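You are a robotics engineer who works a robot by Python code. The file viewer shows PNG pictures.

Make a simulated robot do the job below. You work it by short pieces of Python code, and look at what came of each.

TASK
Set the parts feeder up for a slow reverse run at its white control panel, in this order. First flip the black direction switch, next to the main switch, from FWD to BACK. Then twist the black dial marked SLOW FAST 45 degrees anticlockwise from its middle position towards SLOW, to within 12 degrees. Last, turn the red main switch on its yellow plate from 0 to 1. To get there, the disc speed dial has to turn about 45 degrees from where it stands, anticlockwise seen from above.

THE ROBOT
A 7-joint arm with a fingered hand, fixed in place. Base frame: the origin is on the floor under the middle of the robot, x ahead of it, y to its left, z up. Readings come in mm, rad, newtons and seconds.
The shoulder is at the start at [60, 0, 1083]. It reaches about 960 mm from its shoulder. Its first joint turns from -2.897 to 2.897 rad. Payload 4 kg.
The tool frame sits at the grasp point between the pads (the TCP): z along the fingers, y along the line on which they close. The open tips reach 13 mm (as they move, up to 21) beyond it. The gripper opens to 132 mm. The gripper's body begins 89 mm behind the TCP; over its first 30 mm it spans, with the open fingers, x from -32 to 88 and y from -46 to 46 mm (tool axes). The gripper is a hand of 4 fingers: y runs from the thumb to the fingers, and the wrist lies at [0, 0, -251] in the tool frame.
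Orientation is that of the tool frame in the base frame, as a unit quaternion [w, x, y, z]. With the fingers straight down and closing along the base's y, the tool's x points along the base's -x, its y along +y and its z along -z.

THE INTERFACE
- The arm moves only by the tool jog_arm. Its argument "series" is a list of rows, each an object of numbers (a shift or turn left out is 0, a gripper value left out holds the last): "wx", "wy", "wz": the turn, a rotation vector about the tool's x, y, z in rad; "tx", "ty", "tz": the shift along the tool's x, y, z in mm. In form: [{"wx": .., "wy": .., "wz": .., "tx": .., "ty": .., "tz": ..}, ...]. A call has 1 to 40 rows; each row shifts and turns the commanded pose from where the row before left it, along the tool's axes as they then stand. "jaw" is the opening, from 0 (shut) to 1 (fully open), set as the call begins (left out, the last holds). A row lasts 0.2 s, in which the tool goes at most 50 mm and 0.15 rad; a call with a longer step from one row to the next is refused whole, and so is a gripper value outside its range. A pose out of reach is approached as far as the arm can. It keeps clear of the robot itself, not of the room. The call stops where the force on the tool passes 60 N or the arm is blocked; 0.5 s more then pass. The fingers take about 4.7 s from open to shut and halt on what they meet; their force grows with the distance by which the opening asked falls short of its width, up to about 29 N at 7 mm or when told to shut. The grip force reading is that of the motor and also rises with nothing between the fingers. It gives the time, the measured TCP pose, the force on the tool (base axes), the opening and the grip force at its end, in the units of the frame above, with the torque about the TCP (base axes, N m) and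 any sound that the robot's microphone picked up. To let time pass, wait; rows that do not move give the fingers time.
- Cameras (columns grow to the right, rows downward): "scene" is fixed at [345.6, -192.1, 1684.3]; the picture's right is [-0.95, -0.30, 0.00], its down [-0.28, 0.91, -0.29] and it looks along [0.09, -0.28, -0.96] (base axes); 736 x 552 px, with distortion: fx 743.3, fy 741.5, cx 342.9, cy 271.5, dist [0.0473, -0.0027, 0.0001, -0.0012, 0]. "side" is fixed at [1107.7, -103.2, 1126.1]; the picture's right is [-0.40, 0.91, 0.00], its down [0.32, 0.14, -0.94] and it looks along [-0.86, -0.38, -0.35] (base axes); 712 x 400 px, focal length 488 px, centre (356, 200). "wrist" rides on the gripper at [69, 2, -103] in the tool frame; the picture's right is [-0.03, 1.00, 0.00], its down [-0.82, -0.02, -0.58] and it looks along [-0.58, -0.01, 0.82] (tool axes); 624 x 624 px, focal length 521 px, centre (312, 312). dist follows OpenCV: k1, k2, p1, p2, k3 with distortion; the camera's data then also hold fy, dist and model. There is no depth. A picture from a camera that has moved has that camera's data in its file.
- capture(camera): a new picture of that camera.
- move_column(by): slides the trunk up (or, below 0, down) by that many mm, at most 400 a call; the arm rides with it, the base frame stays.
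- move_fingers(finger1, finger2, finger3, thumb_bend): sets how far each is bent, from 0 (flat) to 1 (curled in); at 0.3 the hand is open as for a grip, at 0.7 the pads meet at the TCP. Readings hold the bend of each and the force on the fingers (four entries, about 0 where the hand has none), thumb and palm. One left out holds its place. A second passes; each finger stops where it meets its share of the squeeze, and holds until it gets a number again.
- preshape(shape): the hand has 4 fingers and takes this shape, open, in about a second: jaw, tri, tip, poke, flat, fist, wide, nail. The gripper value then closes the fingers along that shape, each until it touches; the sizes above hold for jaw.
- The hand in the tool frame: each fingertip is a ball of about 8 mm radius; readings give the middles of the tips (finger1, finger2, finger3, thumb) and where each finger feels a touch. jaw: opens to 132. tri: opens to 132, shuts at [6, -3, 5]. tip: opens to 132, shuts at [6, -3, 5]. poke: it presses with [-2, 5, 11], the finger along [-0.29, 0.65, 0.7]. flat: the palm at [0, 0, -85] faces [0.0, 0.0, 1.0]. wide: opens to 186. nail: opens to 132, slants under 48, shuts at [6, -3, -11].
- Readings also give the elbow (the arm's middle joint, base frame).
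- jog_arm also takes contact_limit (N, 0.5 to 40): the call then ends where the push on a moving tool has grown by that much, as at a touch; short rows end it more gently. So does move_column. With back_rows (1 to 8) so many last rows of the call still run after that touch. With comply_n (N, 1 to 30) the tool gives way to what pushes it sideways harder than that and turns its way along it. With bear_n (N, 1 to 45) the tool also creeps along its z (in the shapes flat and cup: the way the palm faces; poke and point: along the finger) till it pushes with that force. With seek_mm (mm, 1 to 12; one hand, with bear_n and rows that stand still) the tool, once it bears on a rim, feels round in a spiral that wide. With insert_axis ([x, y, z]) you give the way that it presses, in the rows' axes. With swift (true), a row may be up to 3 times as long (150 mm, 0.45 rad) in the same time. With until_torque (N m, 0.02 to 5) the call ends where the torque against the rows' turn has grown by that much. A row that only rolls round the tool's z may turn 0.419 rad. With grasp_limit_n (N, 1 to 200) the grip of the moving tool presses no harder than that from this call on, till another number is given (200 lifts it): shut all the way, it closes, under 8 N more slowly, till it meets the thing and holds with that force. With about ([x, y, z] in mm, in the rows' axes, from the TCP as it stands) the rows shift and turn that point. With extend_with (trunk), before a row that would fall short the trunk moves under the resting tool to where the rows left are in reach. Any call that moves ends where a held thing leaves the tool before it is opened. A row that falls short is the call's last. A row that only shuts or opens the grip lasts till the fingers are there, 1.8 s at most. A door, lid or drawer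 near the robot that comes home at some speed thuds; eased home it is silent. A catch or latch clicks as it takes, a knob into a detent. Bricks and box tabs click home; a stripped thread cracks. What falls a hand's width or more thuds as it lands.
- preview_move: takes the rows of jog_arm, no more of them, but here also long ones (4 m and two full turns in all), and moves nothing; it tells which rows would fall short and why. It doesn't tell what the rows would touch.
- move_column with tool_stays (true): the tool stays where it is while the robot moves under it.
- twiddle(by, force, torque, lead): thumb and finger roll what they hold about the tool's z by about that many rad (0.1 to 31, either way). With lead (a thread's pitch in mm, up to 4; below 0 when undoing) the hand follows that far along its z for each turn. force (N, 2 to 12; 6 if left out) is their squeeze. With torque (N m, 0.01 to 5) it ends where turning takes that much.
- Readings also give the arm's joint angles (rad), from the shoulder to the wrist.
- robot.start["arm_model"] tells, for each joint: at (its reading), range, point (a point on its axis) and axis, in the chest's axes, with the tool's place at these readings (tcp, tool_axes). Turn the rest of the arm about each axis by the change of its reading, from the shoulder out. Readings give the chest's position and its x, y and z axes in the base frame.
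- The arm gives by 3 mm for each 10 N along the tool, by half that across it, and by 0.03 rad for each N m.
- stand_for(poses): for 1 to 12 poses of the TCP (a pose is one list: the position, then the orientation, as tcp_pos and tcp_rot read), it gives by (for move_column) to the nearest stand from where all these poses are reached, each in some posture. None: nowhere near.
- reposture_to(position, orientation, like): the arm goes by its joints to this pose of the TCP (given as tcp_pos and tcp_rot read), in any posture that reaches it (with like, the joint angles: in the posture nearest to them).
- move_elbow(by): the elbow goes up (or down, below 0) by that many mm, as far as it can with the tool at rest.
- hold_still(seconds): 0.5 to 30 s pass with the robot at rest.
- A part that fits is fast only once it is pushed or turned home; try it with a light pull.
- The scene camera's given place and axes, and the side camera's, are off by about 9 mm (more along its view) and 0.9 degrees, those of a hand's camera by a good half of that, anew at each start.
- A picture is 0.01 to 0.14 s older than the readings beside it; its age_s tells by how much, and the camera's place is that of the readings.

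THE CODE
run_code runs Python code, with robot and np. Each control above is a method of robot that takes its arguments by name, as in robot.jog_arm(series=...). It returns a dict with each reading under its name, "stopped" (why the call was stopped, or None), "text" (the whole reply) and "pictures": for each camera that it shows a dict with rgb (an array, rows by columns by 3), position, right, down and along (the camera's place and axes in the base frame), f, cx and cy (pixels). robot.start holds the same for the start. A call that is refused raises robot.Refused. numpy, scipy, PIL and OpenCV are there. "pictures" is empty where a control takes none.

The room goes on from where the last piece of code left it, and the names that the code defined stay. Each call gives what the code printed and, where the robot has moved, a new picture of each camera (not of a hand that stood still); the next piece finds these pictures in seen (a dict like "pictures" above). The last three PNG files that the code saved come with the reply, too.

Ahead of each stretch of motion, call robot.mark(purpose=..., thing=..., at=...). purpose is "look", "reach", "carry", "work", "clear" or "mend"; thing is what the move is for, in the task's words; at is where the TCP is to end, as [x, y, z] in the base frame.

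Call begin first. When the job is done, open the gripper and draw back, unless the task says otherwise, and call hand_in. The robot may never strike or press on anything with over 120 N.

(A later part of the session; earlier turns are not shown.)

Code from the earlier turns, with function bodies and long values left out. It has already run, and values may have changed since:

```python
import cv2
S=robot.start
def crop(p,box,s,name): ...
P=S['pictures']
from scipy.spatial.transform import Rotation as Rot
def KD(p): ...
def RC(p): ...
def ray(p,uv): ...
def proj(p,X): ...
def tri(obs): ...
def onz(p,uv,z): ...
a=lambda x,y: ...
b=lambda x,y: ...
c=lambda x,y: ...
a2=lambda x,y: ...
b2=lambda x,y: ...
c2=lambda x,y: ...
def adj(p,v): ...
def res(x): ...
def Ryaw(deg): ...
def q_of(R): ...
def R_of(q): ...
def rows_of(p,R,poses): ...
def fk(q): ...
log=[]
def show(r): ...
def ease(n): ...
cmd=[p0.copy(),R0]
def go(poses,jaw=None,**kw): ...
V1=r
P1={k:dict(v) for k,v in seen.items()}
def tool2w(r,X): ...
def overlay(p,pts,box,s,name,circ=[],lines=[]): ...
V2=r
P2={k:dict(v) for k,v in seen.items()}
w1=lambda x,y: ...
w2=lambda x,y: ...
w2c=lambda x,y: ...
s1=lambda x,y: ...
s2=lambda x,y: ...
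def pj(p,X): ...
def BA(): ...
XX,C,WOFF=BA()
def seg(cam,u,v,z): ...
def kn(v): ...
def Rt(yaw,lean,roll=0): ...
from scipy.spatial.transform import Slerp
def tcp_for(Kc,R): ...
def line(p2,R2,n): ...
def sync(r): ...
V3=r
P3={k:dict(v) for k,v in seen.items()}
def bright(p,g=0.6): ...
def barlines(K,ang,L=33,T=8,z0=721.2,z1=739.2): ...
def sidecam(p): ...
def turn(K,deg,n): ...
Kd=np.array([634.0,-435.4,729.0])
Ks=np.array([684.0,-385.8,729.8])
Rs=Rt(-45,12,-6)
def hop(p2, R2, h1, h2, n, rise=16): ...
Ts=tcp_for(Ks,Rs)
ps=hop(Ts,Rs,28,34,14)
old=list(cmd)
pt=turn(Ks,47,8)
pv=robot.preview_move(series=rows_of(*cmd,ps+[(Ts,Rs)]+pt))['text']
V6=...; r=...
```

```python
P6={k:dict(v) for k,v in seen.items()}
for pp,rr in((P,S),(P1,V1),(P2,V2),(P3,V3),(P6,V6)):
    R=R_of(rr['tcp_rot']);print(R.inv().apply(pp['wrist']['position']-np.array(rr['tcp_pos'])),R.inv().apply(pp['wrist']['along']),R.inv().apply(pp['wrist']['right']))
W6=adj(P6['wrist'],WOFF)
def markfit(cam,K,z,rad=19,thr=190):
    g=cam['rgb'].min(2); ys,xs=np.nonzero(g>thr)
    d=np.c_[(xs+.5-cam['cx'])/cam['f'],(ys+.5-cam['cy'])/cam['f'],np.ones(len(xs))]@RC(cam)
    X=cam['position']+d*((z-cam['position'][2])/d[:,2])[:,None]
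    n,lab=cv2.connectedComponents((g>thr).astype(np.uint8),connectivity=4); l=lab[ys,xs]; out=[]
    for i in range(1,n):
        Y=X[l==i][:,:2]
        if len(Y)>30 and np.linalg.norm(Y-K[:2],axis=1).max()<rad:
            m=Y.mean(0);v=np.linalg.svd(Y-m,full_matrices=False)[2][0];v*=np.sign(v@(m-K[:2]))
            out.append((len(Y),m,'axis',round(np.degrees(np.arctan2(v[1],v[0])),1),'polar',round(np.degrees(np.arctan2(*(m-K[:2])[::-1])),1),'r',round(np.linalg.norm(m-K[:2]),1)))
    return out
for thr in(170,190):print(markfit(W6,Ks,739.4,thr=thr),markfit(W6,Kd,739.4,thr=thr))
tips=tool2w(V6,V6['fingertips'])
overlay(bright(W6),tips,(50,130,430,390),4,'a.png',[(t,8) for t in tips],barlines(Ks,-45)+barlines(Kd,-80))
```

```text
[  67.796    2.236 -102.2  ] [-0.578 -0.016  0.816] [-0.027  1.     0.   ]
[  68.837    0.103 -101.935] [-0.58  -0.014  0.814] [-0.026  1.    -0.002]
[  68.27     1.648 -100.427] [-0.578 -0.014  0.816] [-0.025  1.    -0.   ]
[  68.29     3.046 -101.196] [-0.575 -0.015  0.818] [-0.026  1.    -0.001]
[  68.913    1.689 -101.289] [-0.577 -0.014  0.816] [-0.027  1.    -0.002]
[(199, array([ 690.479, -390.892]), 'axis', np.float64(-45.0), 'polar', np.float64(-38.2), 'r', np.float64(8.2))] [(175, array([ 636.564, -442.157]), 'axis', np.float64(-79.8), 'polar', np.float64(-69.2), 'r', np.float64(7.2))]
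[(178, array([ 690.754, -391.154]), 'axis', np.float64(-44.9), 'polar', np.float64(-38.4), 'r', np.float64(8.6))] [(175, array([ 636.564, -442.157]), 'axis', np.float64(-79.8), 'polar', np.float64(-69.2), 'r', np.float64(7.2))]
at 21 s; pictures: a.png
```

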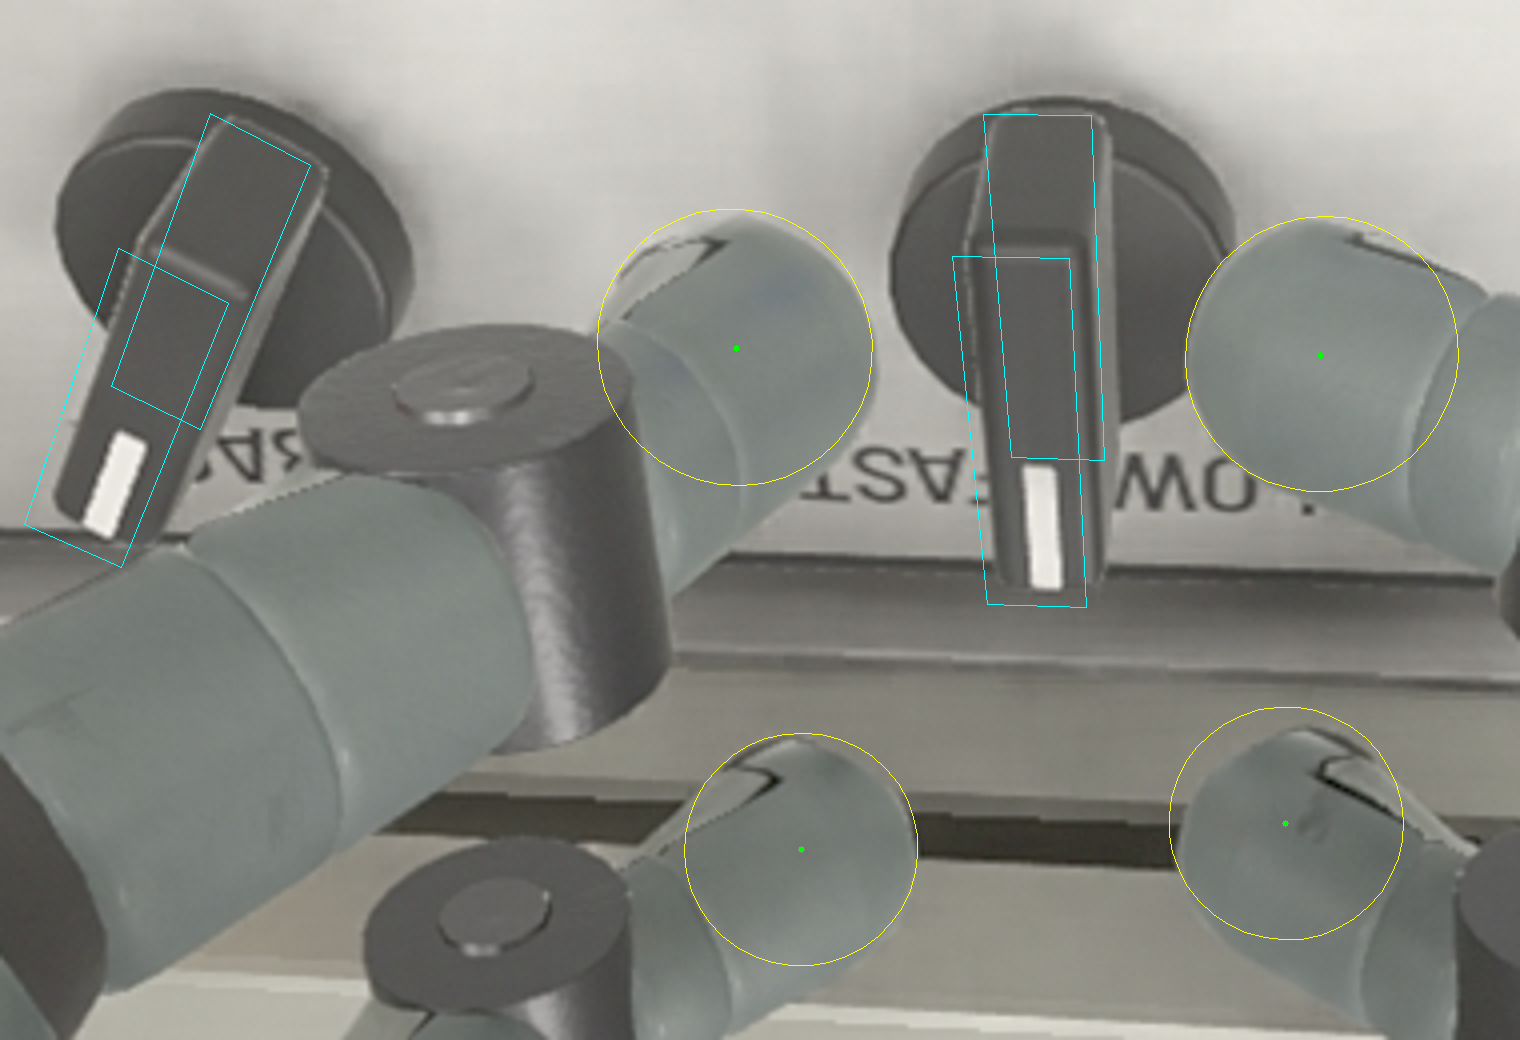

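```python
Ks2=Ks+[-0.3,1.6,0]; Ts=tcp_for(Ks2,Rs)
r=go(line(Ts,Rs,7),contact_limit=6); print(r['stopped'],r['tcp_pos'],r['contact_force'],r['finger forces'])
if not r['stopped'] and max(r['finger forces'])<1:
    r=go([tuple(cmd)],jaw=0,grasp_limit_n=12)
show(r); V7=r; print('tip centre',tool2w(r,np.mean(r['fingertips'],0)))
```

```text
None [683.6, -384.0, 735.6] [0.0, 0.0, -0.3] [0.1, 0.0, 0.0, 0.0, 0.0, 0.0]
stopped None
clock 24.8
tcp_pos [683.3, -383.6, 735.1]
contact_force [-3.0, -0.1, -0.2]
torque [0.0, -0.02, 0.02]
grip_width 3.3
grip_force 12.9
finger forces [7.4, 9.6, 9.9, 0.1, 9.6, 0.0]
fingertips [[18.1, 9.0, 3.8], [-17.9, 8.9, 5.7], [-17.9, -9.9, 4.6], [19.4, -9.0, 5.2]]
joint angles [-2.395, -1.367, -2.185, 0.648, -1.157, 1.274, -0.942]
elbow [351.5, -224.1, 1016.9]
chest position [-0.2, -0.3, 962.7]
yaw,-lean,roll [-45.115 -12.161  -5.92 ]
  + mean force [-1.04, -0.47, 0.3]
  + touch [[16.1, 3.5, 4.7], [-17.8, 4.0, 5.9], [-18.3, -4.6, 5.0], [14.8, -5.3, 5.5]]
  + joints allow a turn about the tool's z of [4.014, -2.094]
tip centre [ 683.188 -384.545  730.344]
at 25 s; pictures: scene, wrist, side
```

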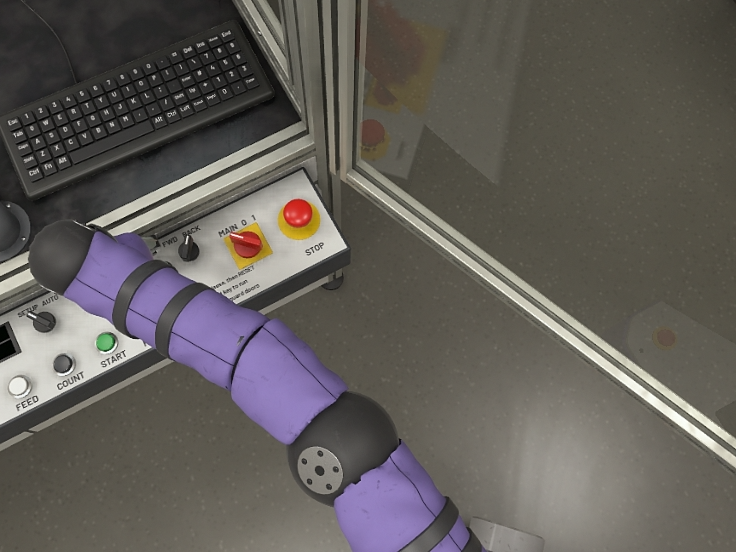

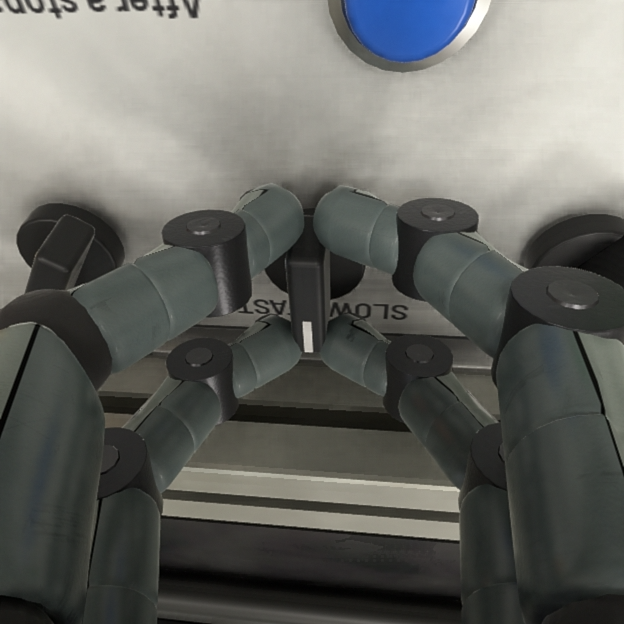

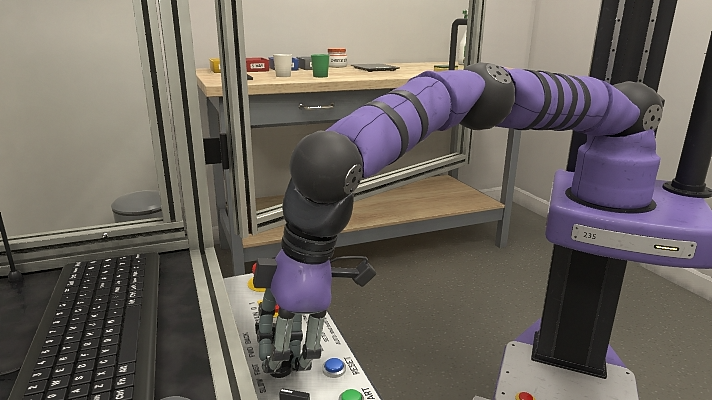

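```python
print(markfit(adj(seen['wrist'],WOFF),Ks2,739.4,thr=150))
ps=turn(Ks2+[0.2,-0.5,0],45,9)
pv=robot.preview_move(series=rows_of(*cmd,ps))['text']; print(pv)
if pv.startswith('every'):
    robot.mark(purpose='work',thing='black dial marked SLOW FAST',at=[float(v) for v in ps[-1][0]])
    r=go(ps,until_torque=0.6); show(r); V8=r
    cp=robot.capture(camera='wrist')['pictures']['wrist']
    for thr in(120,150): print(markfit(adj(cp,WOFF),Ks2,739.4,thr=thr))
```

```text
[(243, array([ 688.986, -391.519]), 'axis', np.float64(-45.8), 'polar', np.float64(-54.2), 'r', np.float64(9.0))]
every row is in reach
fingertips at the last pose, as now bent (base frame): [[666.0, -376.0, 727.0], [701.0, -376.0, 734.0], [701.0, -395.0, 736.0], [665.0, -394.0, 728.0]]
stopped None
clock 26.9
tcp_pos [681.5, -384.9, 735.9]
contact_force [-2.3, -1.2, 0.7]
torque [0.01, 0.02, -0.02]
grip_width 3.2
grip_force 11.7
finger forces [9.1, 11.1, 11.8, 0.0, 10.1, 0.1]
fingertips [[18.2, 7.2, 3.7], [-17.9, 8.9, 5.7], [-17.9, -9.9, 4.6], [19.0, -7.7, 5.0]]
joint angles [-2.236, -1.367, -2.033, 0.813, -1.169, 1.168, -1.716]
elbow [310.7, -265.6, 1020.2]
chest position [-0.2, -0.4, 962.7]
yaw,-lean,roll [ -0.402 -12.207  -5.952]
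  + touch [[14.9, 4.6, 4.8], [-18.0, 3.9, 5.2], [-17.8, -5.1, 5.4], [14.9, -4.8, 4.8]]
  + joints allow a turn about the tool's z of [4.887, -1.222]
[(275, array([ 693.695, -385.847]), 'axis', np.float64(-1.1), 'polar', np.float64(-9.4), 'r', np.float64(10.1))]
[(249, array([ 693.725, -385.885]), 'axis', np.float64(-1.7), 'polar', np.float64(-9.5), 'r', np.float64(10.2))]
at 27 s; pictures: scene, wrist, side
```

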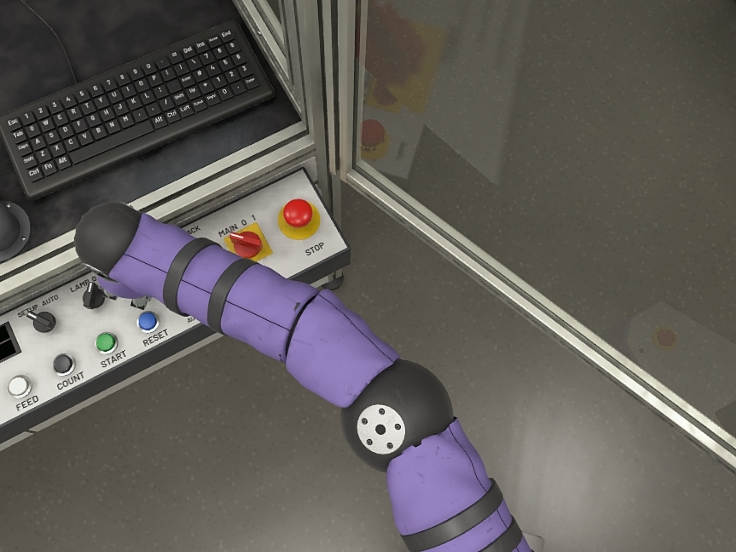

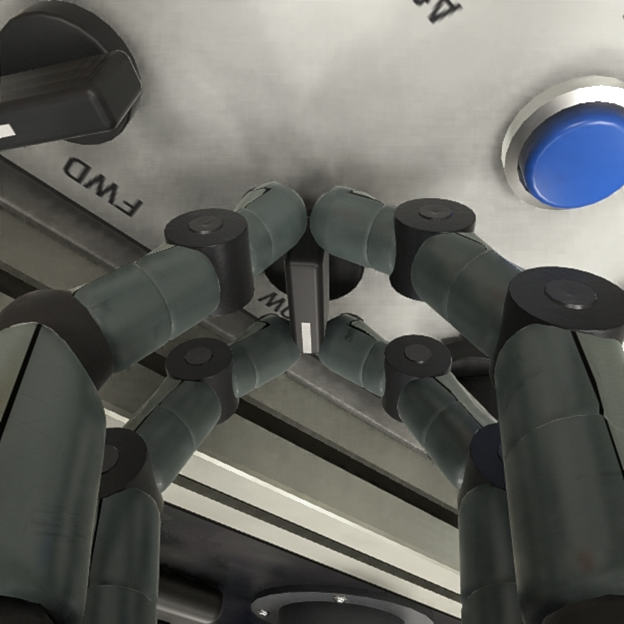

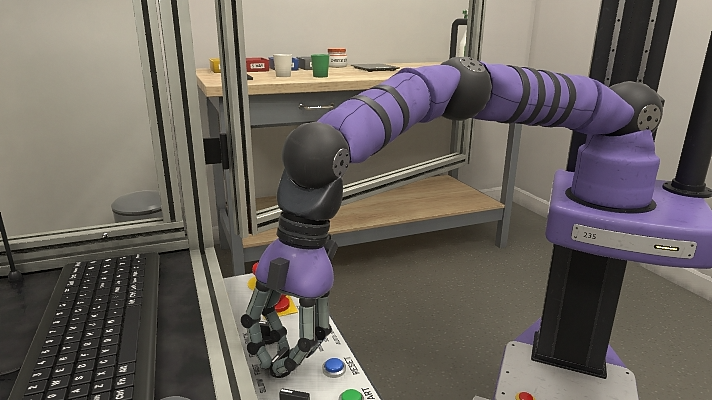

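```python
Km=np.array([561.0,-467.2,735.3]); Rm=Rt(-0.3,6,0); Tm=tcp_for(Km,Rm)
ps=hop(Tm,Rm,32,34,15,rise=20)
old=list(cmd); cmd[:]=[Tm,Rm]; pt=turn(Km,-93,12); cmd[:]=old
pv=robot.preview_move(series=rows_of(*cmd,ps+[(Tm,Rm)]+pt))['text']; print(pv)
print(np.array([p for p,R in ps]))
if pv.startswith('every'):
    robot.mark(purpose='clear',thing='black dial marked SLOW FAST',at=[float(v) for v in cmd[0]])
    r=go([tuple(cmd)],jaw=18/132); print(r['stopped'],r['grip_width'],r['finger forces'],r['contact_force'],r['tcp_pos'],cmd[0],r['fingertips'])
    if not r['stopped'] and r['grip_width']>15:
        robot.mark(purpose='reach',thing='red main switch',at=[float(v) for v in Tm])
        r=go(ps); show(r); V9=r; print(cmd[0])
```

```text
every row is in reach
fingertips at the last pose, as now bent (base frame): [[569.0, -450.0, 735.0], [568.0, -486.0, 737.0], [549.0, -485.0, 737.0], [553.0, -449.0, 734.0]]
[[ 682.127 -383.492  737.255]
 [ 680.719 -382.781  743.879]
 [ 678.543 -381.681  754.117]
 [ 675.655 -380.332  767.295]
 [ 665.245 -385.677  777.38 ]
 [ 651.312 -395.053  782.601]
 [ 636.379 -405.736  785.706]
 [ 621.181 -416.947  787.418]
 [ 606.306 -428.141  788.012]
 [ 592.316 -438.835  787.614]
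 [ 579.776 -448.559  786.286]
 [ 569.275 -456.833  784.036]
 [ 561.498 -463.113  780.805]
 [ 557.517 -466.544  776.641]
 [ 557.202 -466.98   774.317]]
None 19.2 [0.0, 0.0, 0.0, 0.1, 0.0, 0.0] [0.9, 0.2, 0.0] [682.9, -382.2, 735.2] [ 682.628 -383.745  734.9  ] [[18.0, 16.1, 4.4], [-18.9, 16.7, 5.0], [-18.1, -16.7, 4.9], [18.7, -17.4, 4.7]]
stopped None
clock 31.6
tcp_pos [556.2, -468.4, 774.9]
contact_force [0.1, 0.7, -0.6]
torque [0.03, -0.01, 0.0]
grip_width 18.9
grip_force 0.1
finger forces [0.1, 0.1, 0.0, 0.1, 0.0, 0.1]
fingertips [[18.0, 16.1, 4.4], [-18.9, 16.7, 5.0], [-18.1, -16.7, 4.9], [18.7, -17.4, 4.7]]
joint angles [-1.976, -1.293, -1.99, 0.883, -1.044, 1.339, -1.941]
elbow [234.4, -315.7, 1050.5]
chest position [-0.1, -0.2, 962.7]
yaw,-lean,roll [-0.698 -6.422  0.154]
  + joints allow a turn about the tool's z of [5.061, -1.047]
[ 557.202 -466.98   774.317]
at 32 s; pictures: scene, wrist, side
```

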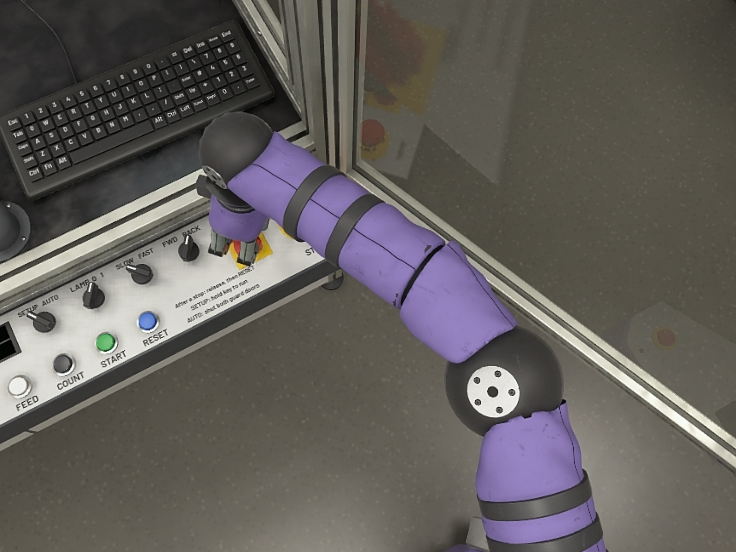

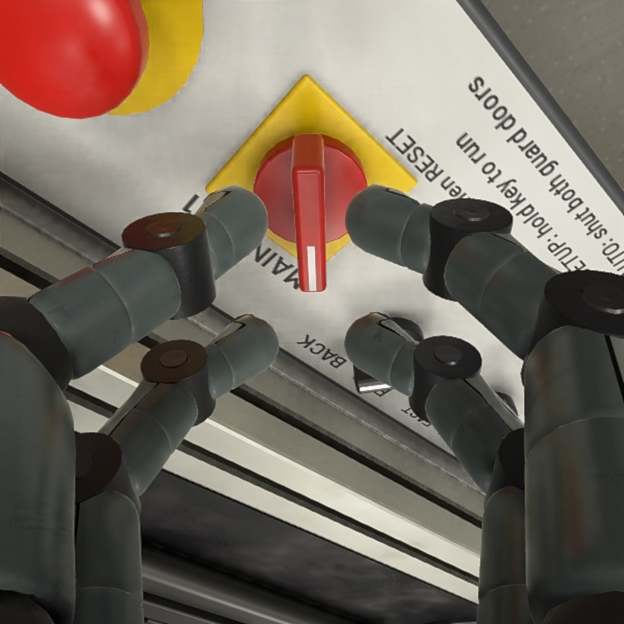

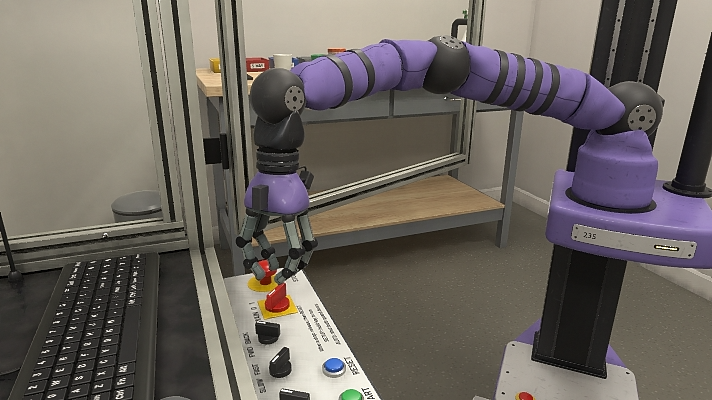

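```python
P9={k:dict(v) for k,v in seen.items()}
W9=adj(P9['wrist'],WOFF); tips=tool2w(V9,V9['fingertips'])
overlay(bright(W9),tips,(180,60,440,400),3,'a.png',[(t,8) for t in tips],barlines(Km,-0.3,42,9,721.2,744.7))
overlay(bright(sidecam(P9['side'])),[],(240,310,315,385),14,'b.png',[],barlines(Kd,-80)[1:]+barlines(Ks,0)[1:])
sc=dict(C['scene']);sc['rgb']=P9['scene']['rgb']
overlay(bright(sc),[],(110,220,215,295),12,'c.png',[],barlines(Kd,-80)[1:]+barlines(Ks,0)[1:])
print(markfit(W9,Km,744.8,rad=23,thr=130))
```

```text
[(343, array([ 572.273, -467.339]), 'axis', np.float64(0.2), 'polar', np.float64(-0.7), 'r', np.float64(11.3))]
at 32 s; pictures: a.png, b.png, c.png
```

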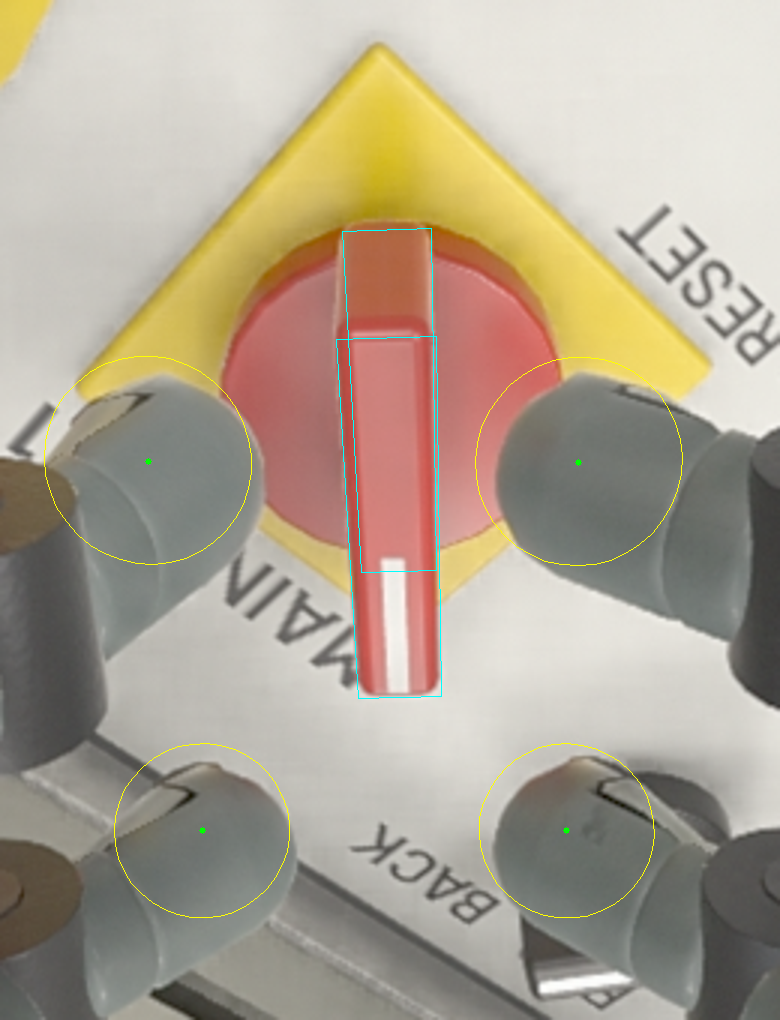

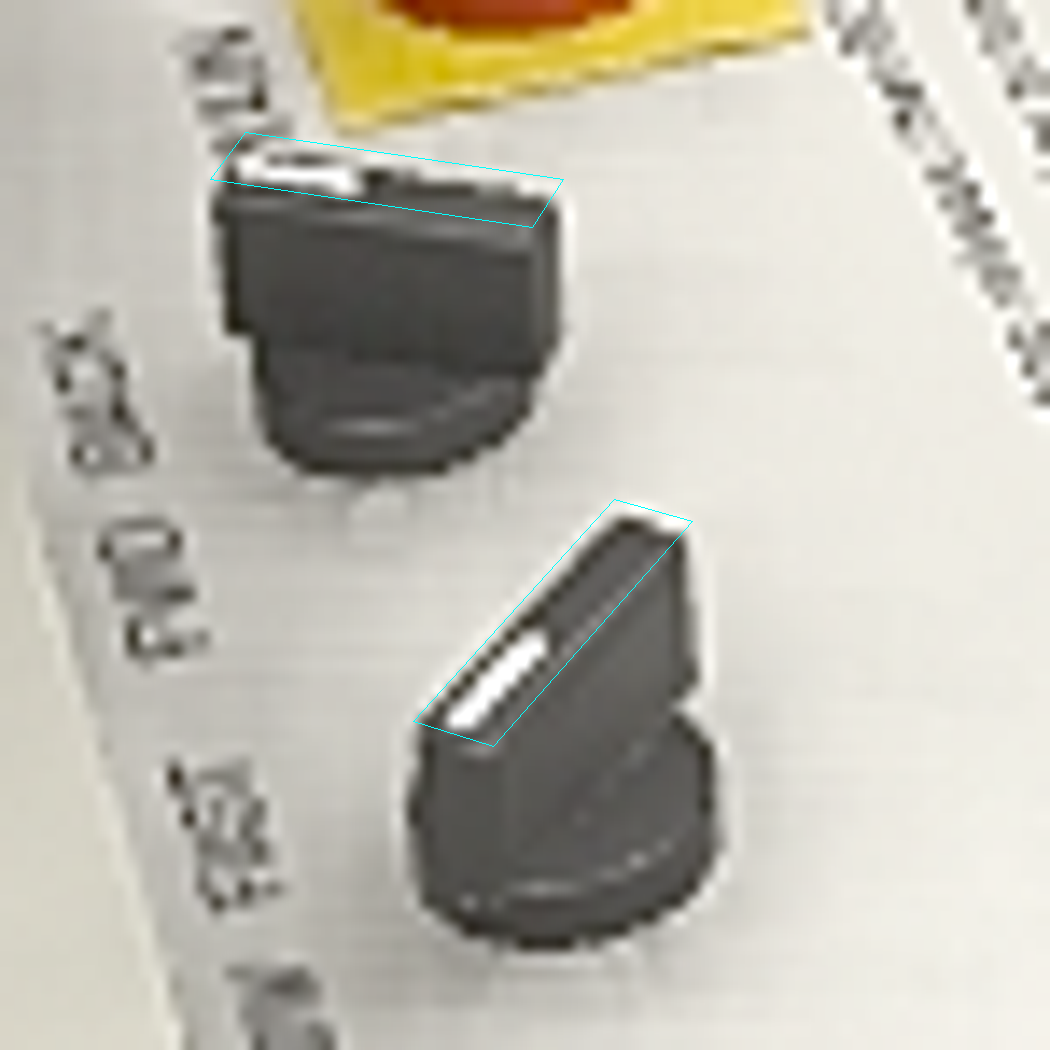

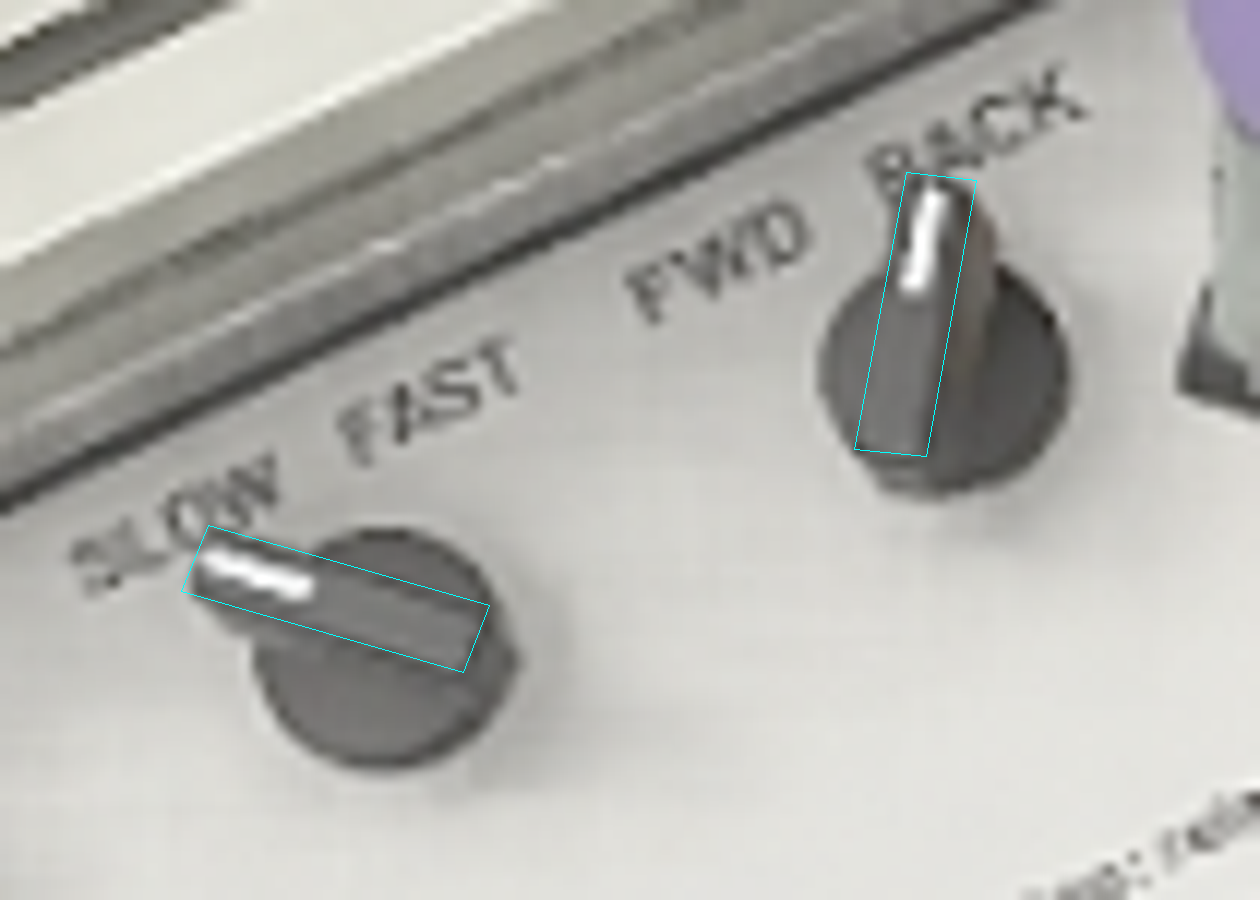

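```python
r=go(line(Tm,Rm,7),contact_limit=6); print(r['stopped'],r['tcp_pos'],r['contact_force'],r['finger forces'])
if not r['stopped'] and max(r['finger forces'])<1:
    r=go([tuple(cmd)],jaw=0,grasp_limit_n=18)
show(r); V10=r; print('tip centre',tool2w(r,np.mean(r['fingertips'],0)))
```

```text
None [560.3, -468.3, 740.6] [-0.3, -0.8, -0.3] [0.0, 0.1, 0.1, 0.1, 0.0, 0.0]
stopped None
clock 34.9
tcp_pos [559.2, -468.4, 740.7]
contact_force [-2.2, -2.2, -0.3]
torque [-0.04, -0.01, 0.04]
grip_width 4.4
grip_force 17.5
finger forces [14.6, 16.1, 16.3, 0.0, 16.9, 0.0]
fingertips [[18.0, 9.4, 5.7], [-17.1, 9.6, 5.3], [-17.8, -9.8, 5.6], [18.4, -10.0, 5.5]]
joint angles [-1.986, -1.342, -2.007, 0.885, -1.07, 1.292, -1.934]
elbow [239.1, -316.7, 1029.5]
chest position [-0.5, -0.5, 962.6]
yaw,-lean,roll [-0.582 -6.308  0.147]
  + mean force [0.24, -0.3, -0.04]
  + touch [[18.4, 4.1, 5.3], [-18.6, 5.5, 5.0], [-17.9, -3.7, 5.4], [19.1, -5.3, 5.2]]
  + joints allow a turn about the tool's z of [5.061, -1.047]
tip centre [ 559.432 -468.588  735.167]
at 35 s; pictures: scene, wrist, side
```

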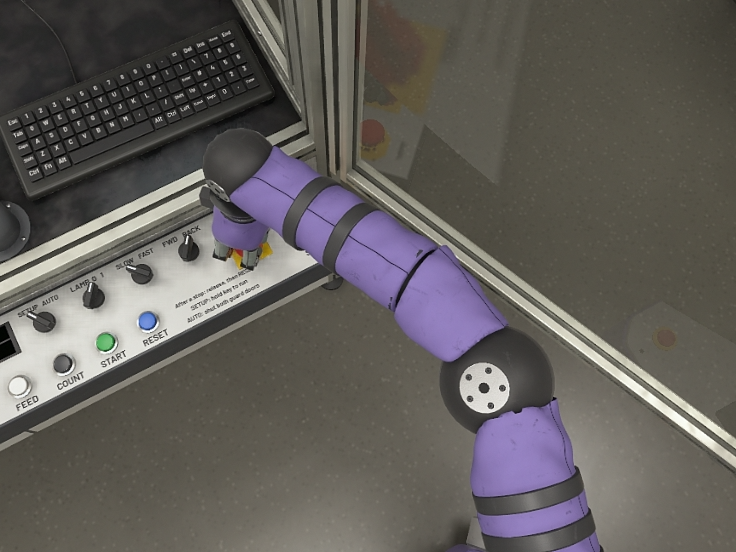

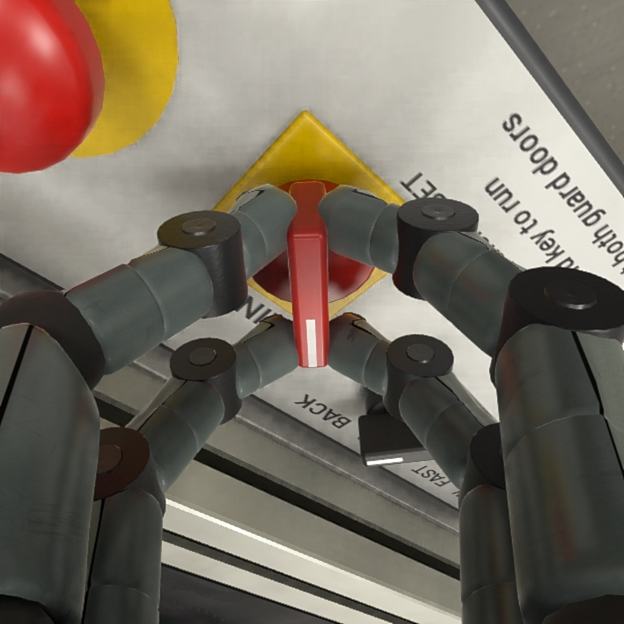

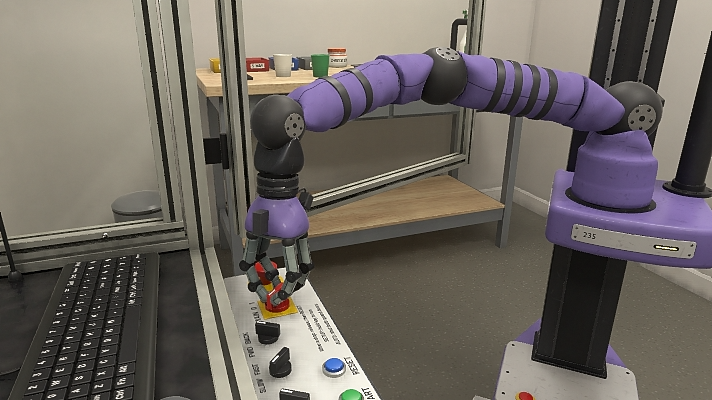

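```python
ps=turn(Km,-90,14)
pv=robot.preview_move(series=rows_of(*cmd,ps))['text']; print(pv)
print(max(np.linalg.norm([q['wx'],q['wy'],q['wz']]) for q in rows_of(*cmd,ps)))
ps=turn(Km,-90,16)
if pv.startswith('every'):
    robot.mark(purpose='work',thing='red main switch',at=[float(v) for v in ps[-1][0]])
    r=go(ps,until_torque=0.9); show(r); V11=r
    cp=robot.capture(camera='wrist')['pictures']['wrist']
    for thr in(120,150): print(markfit(adj(cp,WOFF),Km,744.8,rad=24,thr=thr))
```

```text
every row is in reach
fingertips at the last pose, as now bent (base frame): [[569.0, -450.0, 734.0], [570.0, -486.0, 737.0], [551.0, -486.0, 737.0], [550.0, -449.0, 734.0]]
0.16715471116038996
stopped None
clock 39.0
tcp_pos [560.6, -466.7, 739.8]
contact_force [2.1, 1.5, -0.7]
torque [-0.05, 0.0, 0.09]
grip_width 5.2
grip_force 17.5
finger forces [16.4, 18.8, 16.5, 0.1, 16.5, 0.0]
fingertips [[18.8, 8.8, 4.8], [-18.0, 8.8, 5.1], [-17.8, -9.8, 5.6], [18.4, -10.0, 5.5]]
joint angles [-2.107, -1.262, -2.25, 0.867, -0.979, 1.269, -0.342]
elbow [267.6, -297.2, 1055.7]
chest position [-0.4, -0.2, 962.7]
yaw,-lean,roll [-90.163  -6.162   0.009]
  + touch [[17.5, 4.0, 4.3], [-18.1, 3.9, 4.8], [-18.0, -4.6, 4.2], [19.2, -5.0, 4.9]]
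  + joints allow a turn about the tool's z of [3.316, -2.618]
  + heard click
[(94, array([ 574.625, -471.173]), 'axis', np.float64(-45.2), 'polar', np.float64(-16.3), 'r', np.float64(14.2)), (399, array([ 560.991, -480.605]), 'axis', np.float64(-90.0), 'polar', np.float64(-90.0), 'r', np.float64(13.4))]
[(72, array([ 574.643, -471.259]), 'axis', np.float64(-45.3), 'polar', np.float64(-16.6), 'r', np.float64(14.2)), (368, array([ 561.014, -480.698]), 'axis', np.float64(-90.0), 'polar', np.float64(-89.9), 'r', np.float64(13.5))]
at 39 s; pictures: scene, wrist, side
```

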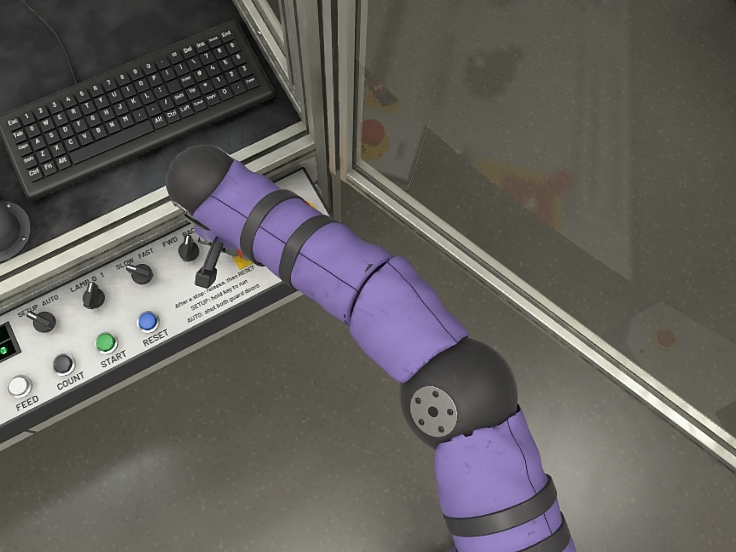

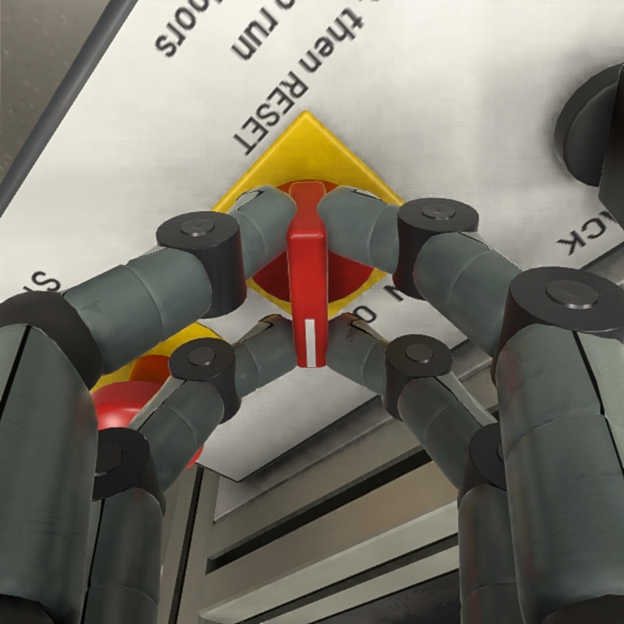

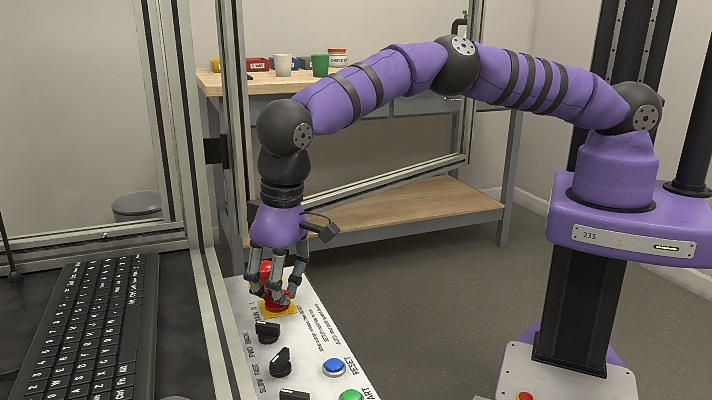

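```python
p,R=cmd; a1=-R.apply([0,0,1]); A=p+35*a1; E=np.array([515,-385,880.]); cc=A+70*a1
pts=np.array([p+(A-p)*s for s in np.linspace(0,1,30,endpoint=False)]+[(1-s)**2*A+2*s*(1-s)*cc+s*s*E for s in np.linspace(0,1,100)])
d=np.r_[0,np.cumsum(np.linalg.norm(np.diff(pts,axis=0),axis=1))]
ps=[(np.array([np.interp(s*d[-1],d,pts[:,k]) for k in range(3)]),R) for s in ease(13)]
pv=robot.preview_move(series=rows_of(*cmd,ps))['text']; print(pv)
if pv.startswith('every'):
    robot.mark(purpose='clear',thing='red main switch',at=[float(v) for v in E])
    r=go([tuple(cmd)],jaw=19/132); print(r['stopped'],r['grip_width'],r['finger forces'])
    if not r['stopped'] and r['grip_width']>15:
        r=go(ps,jaw=0.7); show(r)
```

```text
every row is in reach
fingertips at the last pose, as now bent (base frame): [[523.0, -368.0, 874.0], [523.0, -404.0, 877.0], [505.0, -404.0, 877.0], [504.0, -367.0, 873.0]]
None 17.7 [0.0, 0.1, 0.0, 0.0, 0.0, 0.1]
stopped None
clock 43.2
tcp_pos [514.5, -385.2, 880.6]
contact_force [0.1, -0.3, 0.2]
torque [0.01, 0.03, 0.03]
grip_width 90.8
grip_force 0.2
finger forces [0.0, 0.0, 0.0, 0.0, 0.0, 0.0]
fingertips [[17.7, 53.6, 4.5], [-18.2, 54.1, 4.6], [-18.0, -54.2, 5.3], [19.1, -54.1, 5.7]]
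joint angles [-1.939, -0.883, -2.133, 1.314, -0.843, 1.304, -0.166]
elbow [197.4, -268.2, 1180.8]
chest position [-0.3, -0.2, 962.7]
yaw,-lean,roll [-90.591  -6.074   0.437]
  + joints allow a turn about the tool's z of [3.316, -2.967]
at 43 s; pictures: scene, wrist, side
```

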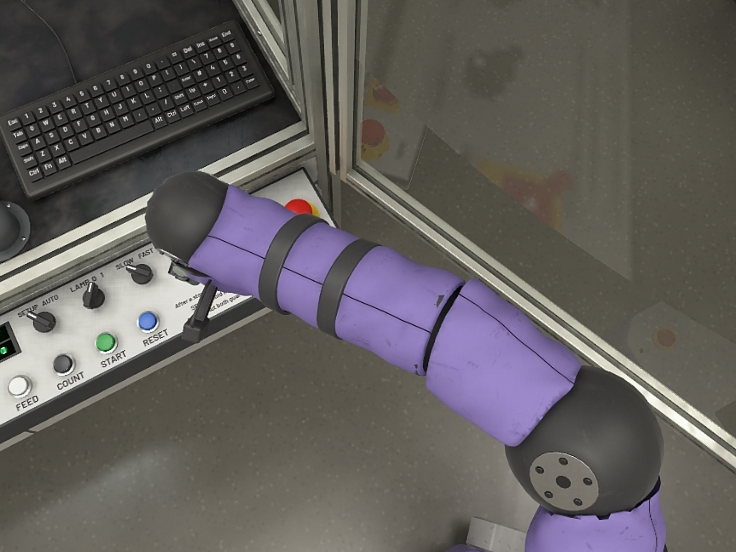

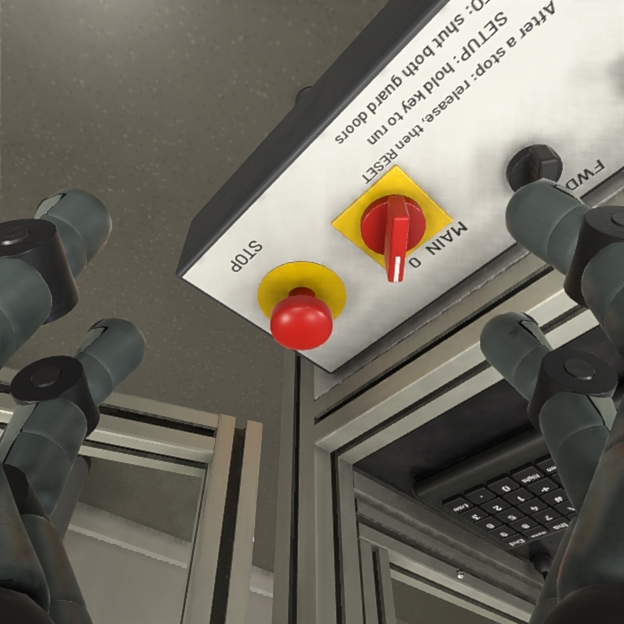

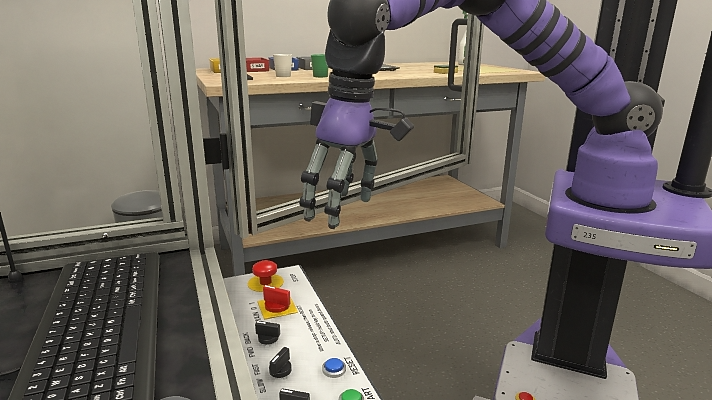

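```python
overlay(bright(sidecam(seen['side'])),[],(230,250,330,400),7,'a.png',[],barlines(Kd,-80)[1:]+barlines(Ks,0)[1:]+barlines(Km,-90,42,9,721,744.7)[1:])
print(markfit(adj(seen['wrist'],WOFF),Km,744.8,rad=25,thr=140))
print([ (r['clock'],r.get('heard'),r['stopped']) for r in log])
```

```text
[]
[(4.6, None, None), (9.8, None, None), (11.8, None, None), (14.6, 'click', None), (16.9, None, None), (20.6, None, None), (23.3, None, None), (24.8, None, None), (26.9, None, None), (28.3, None, None), (31.6, None, None), (33.5, None, None), (34.9, None, None), (39.0, 'click', None), (40.1, None, None), (43.2, None, None)]
at 43 s; pictures: a.png
```

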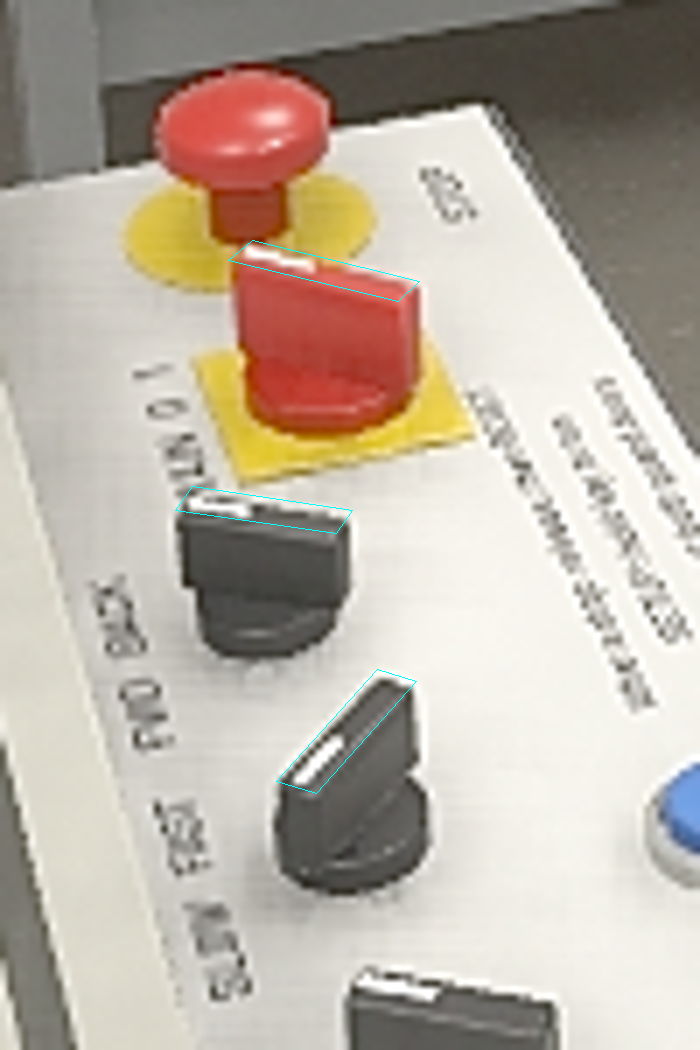

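Request:
hand_in()

```text
Handed in.
```

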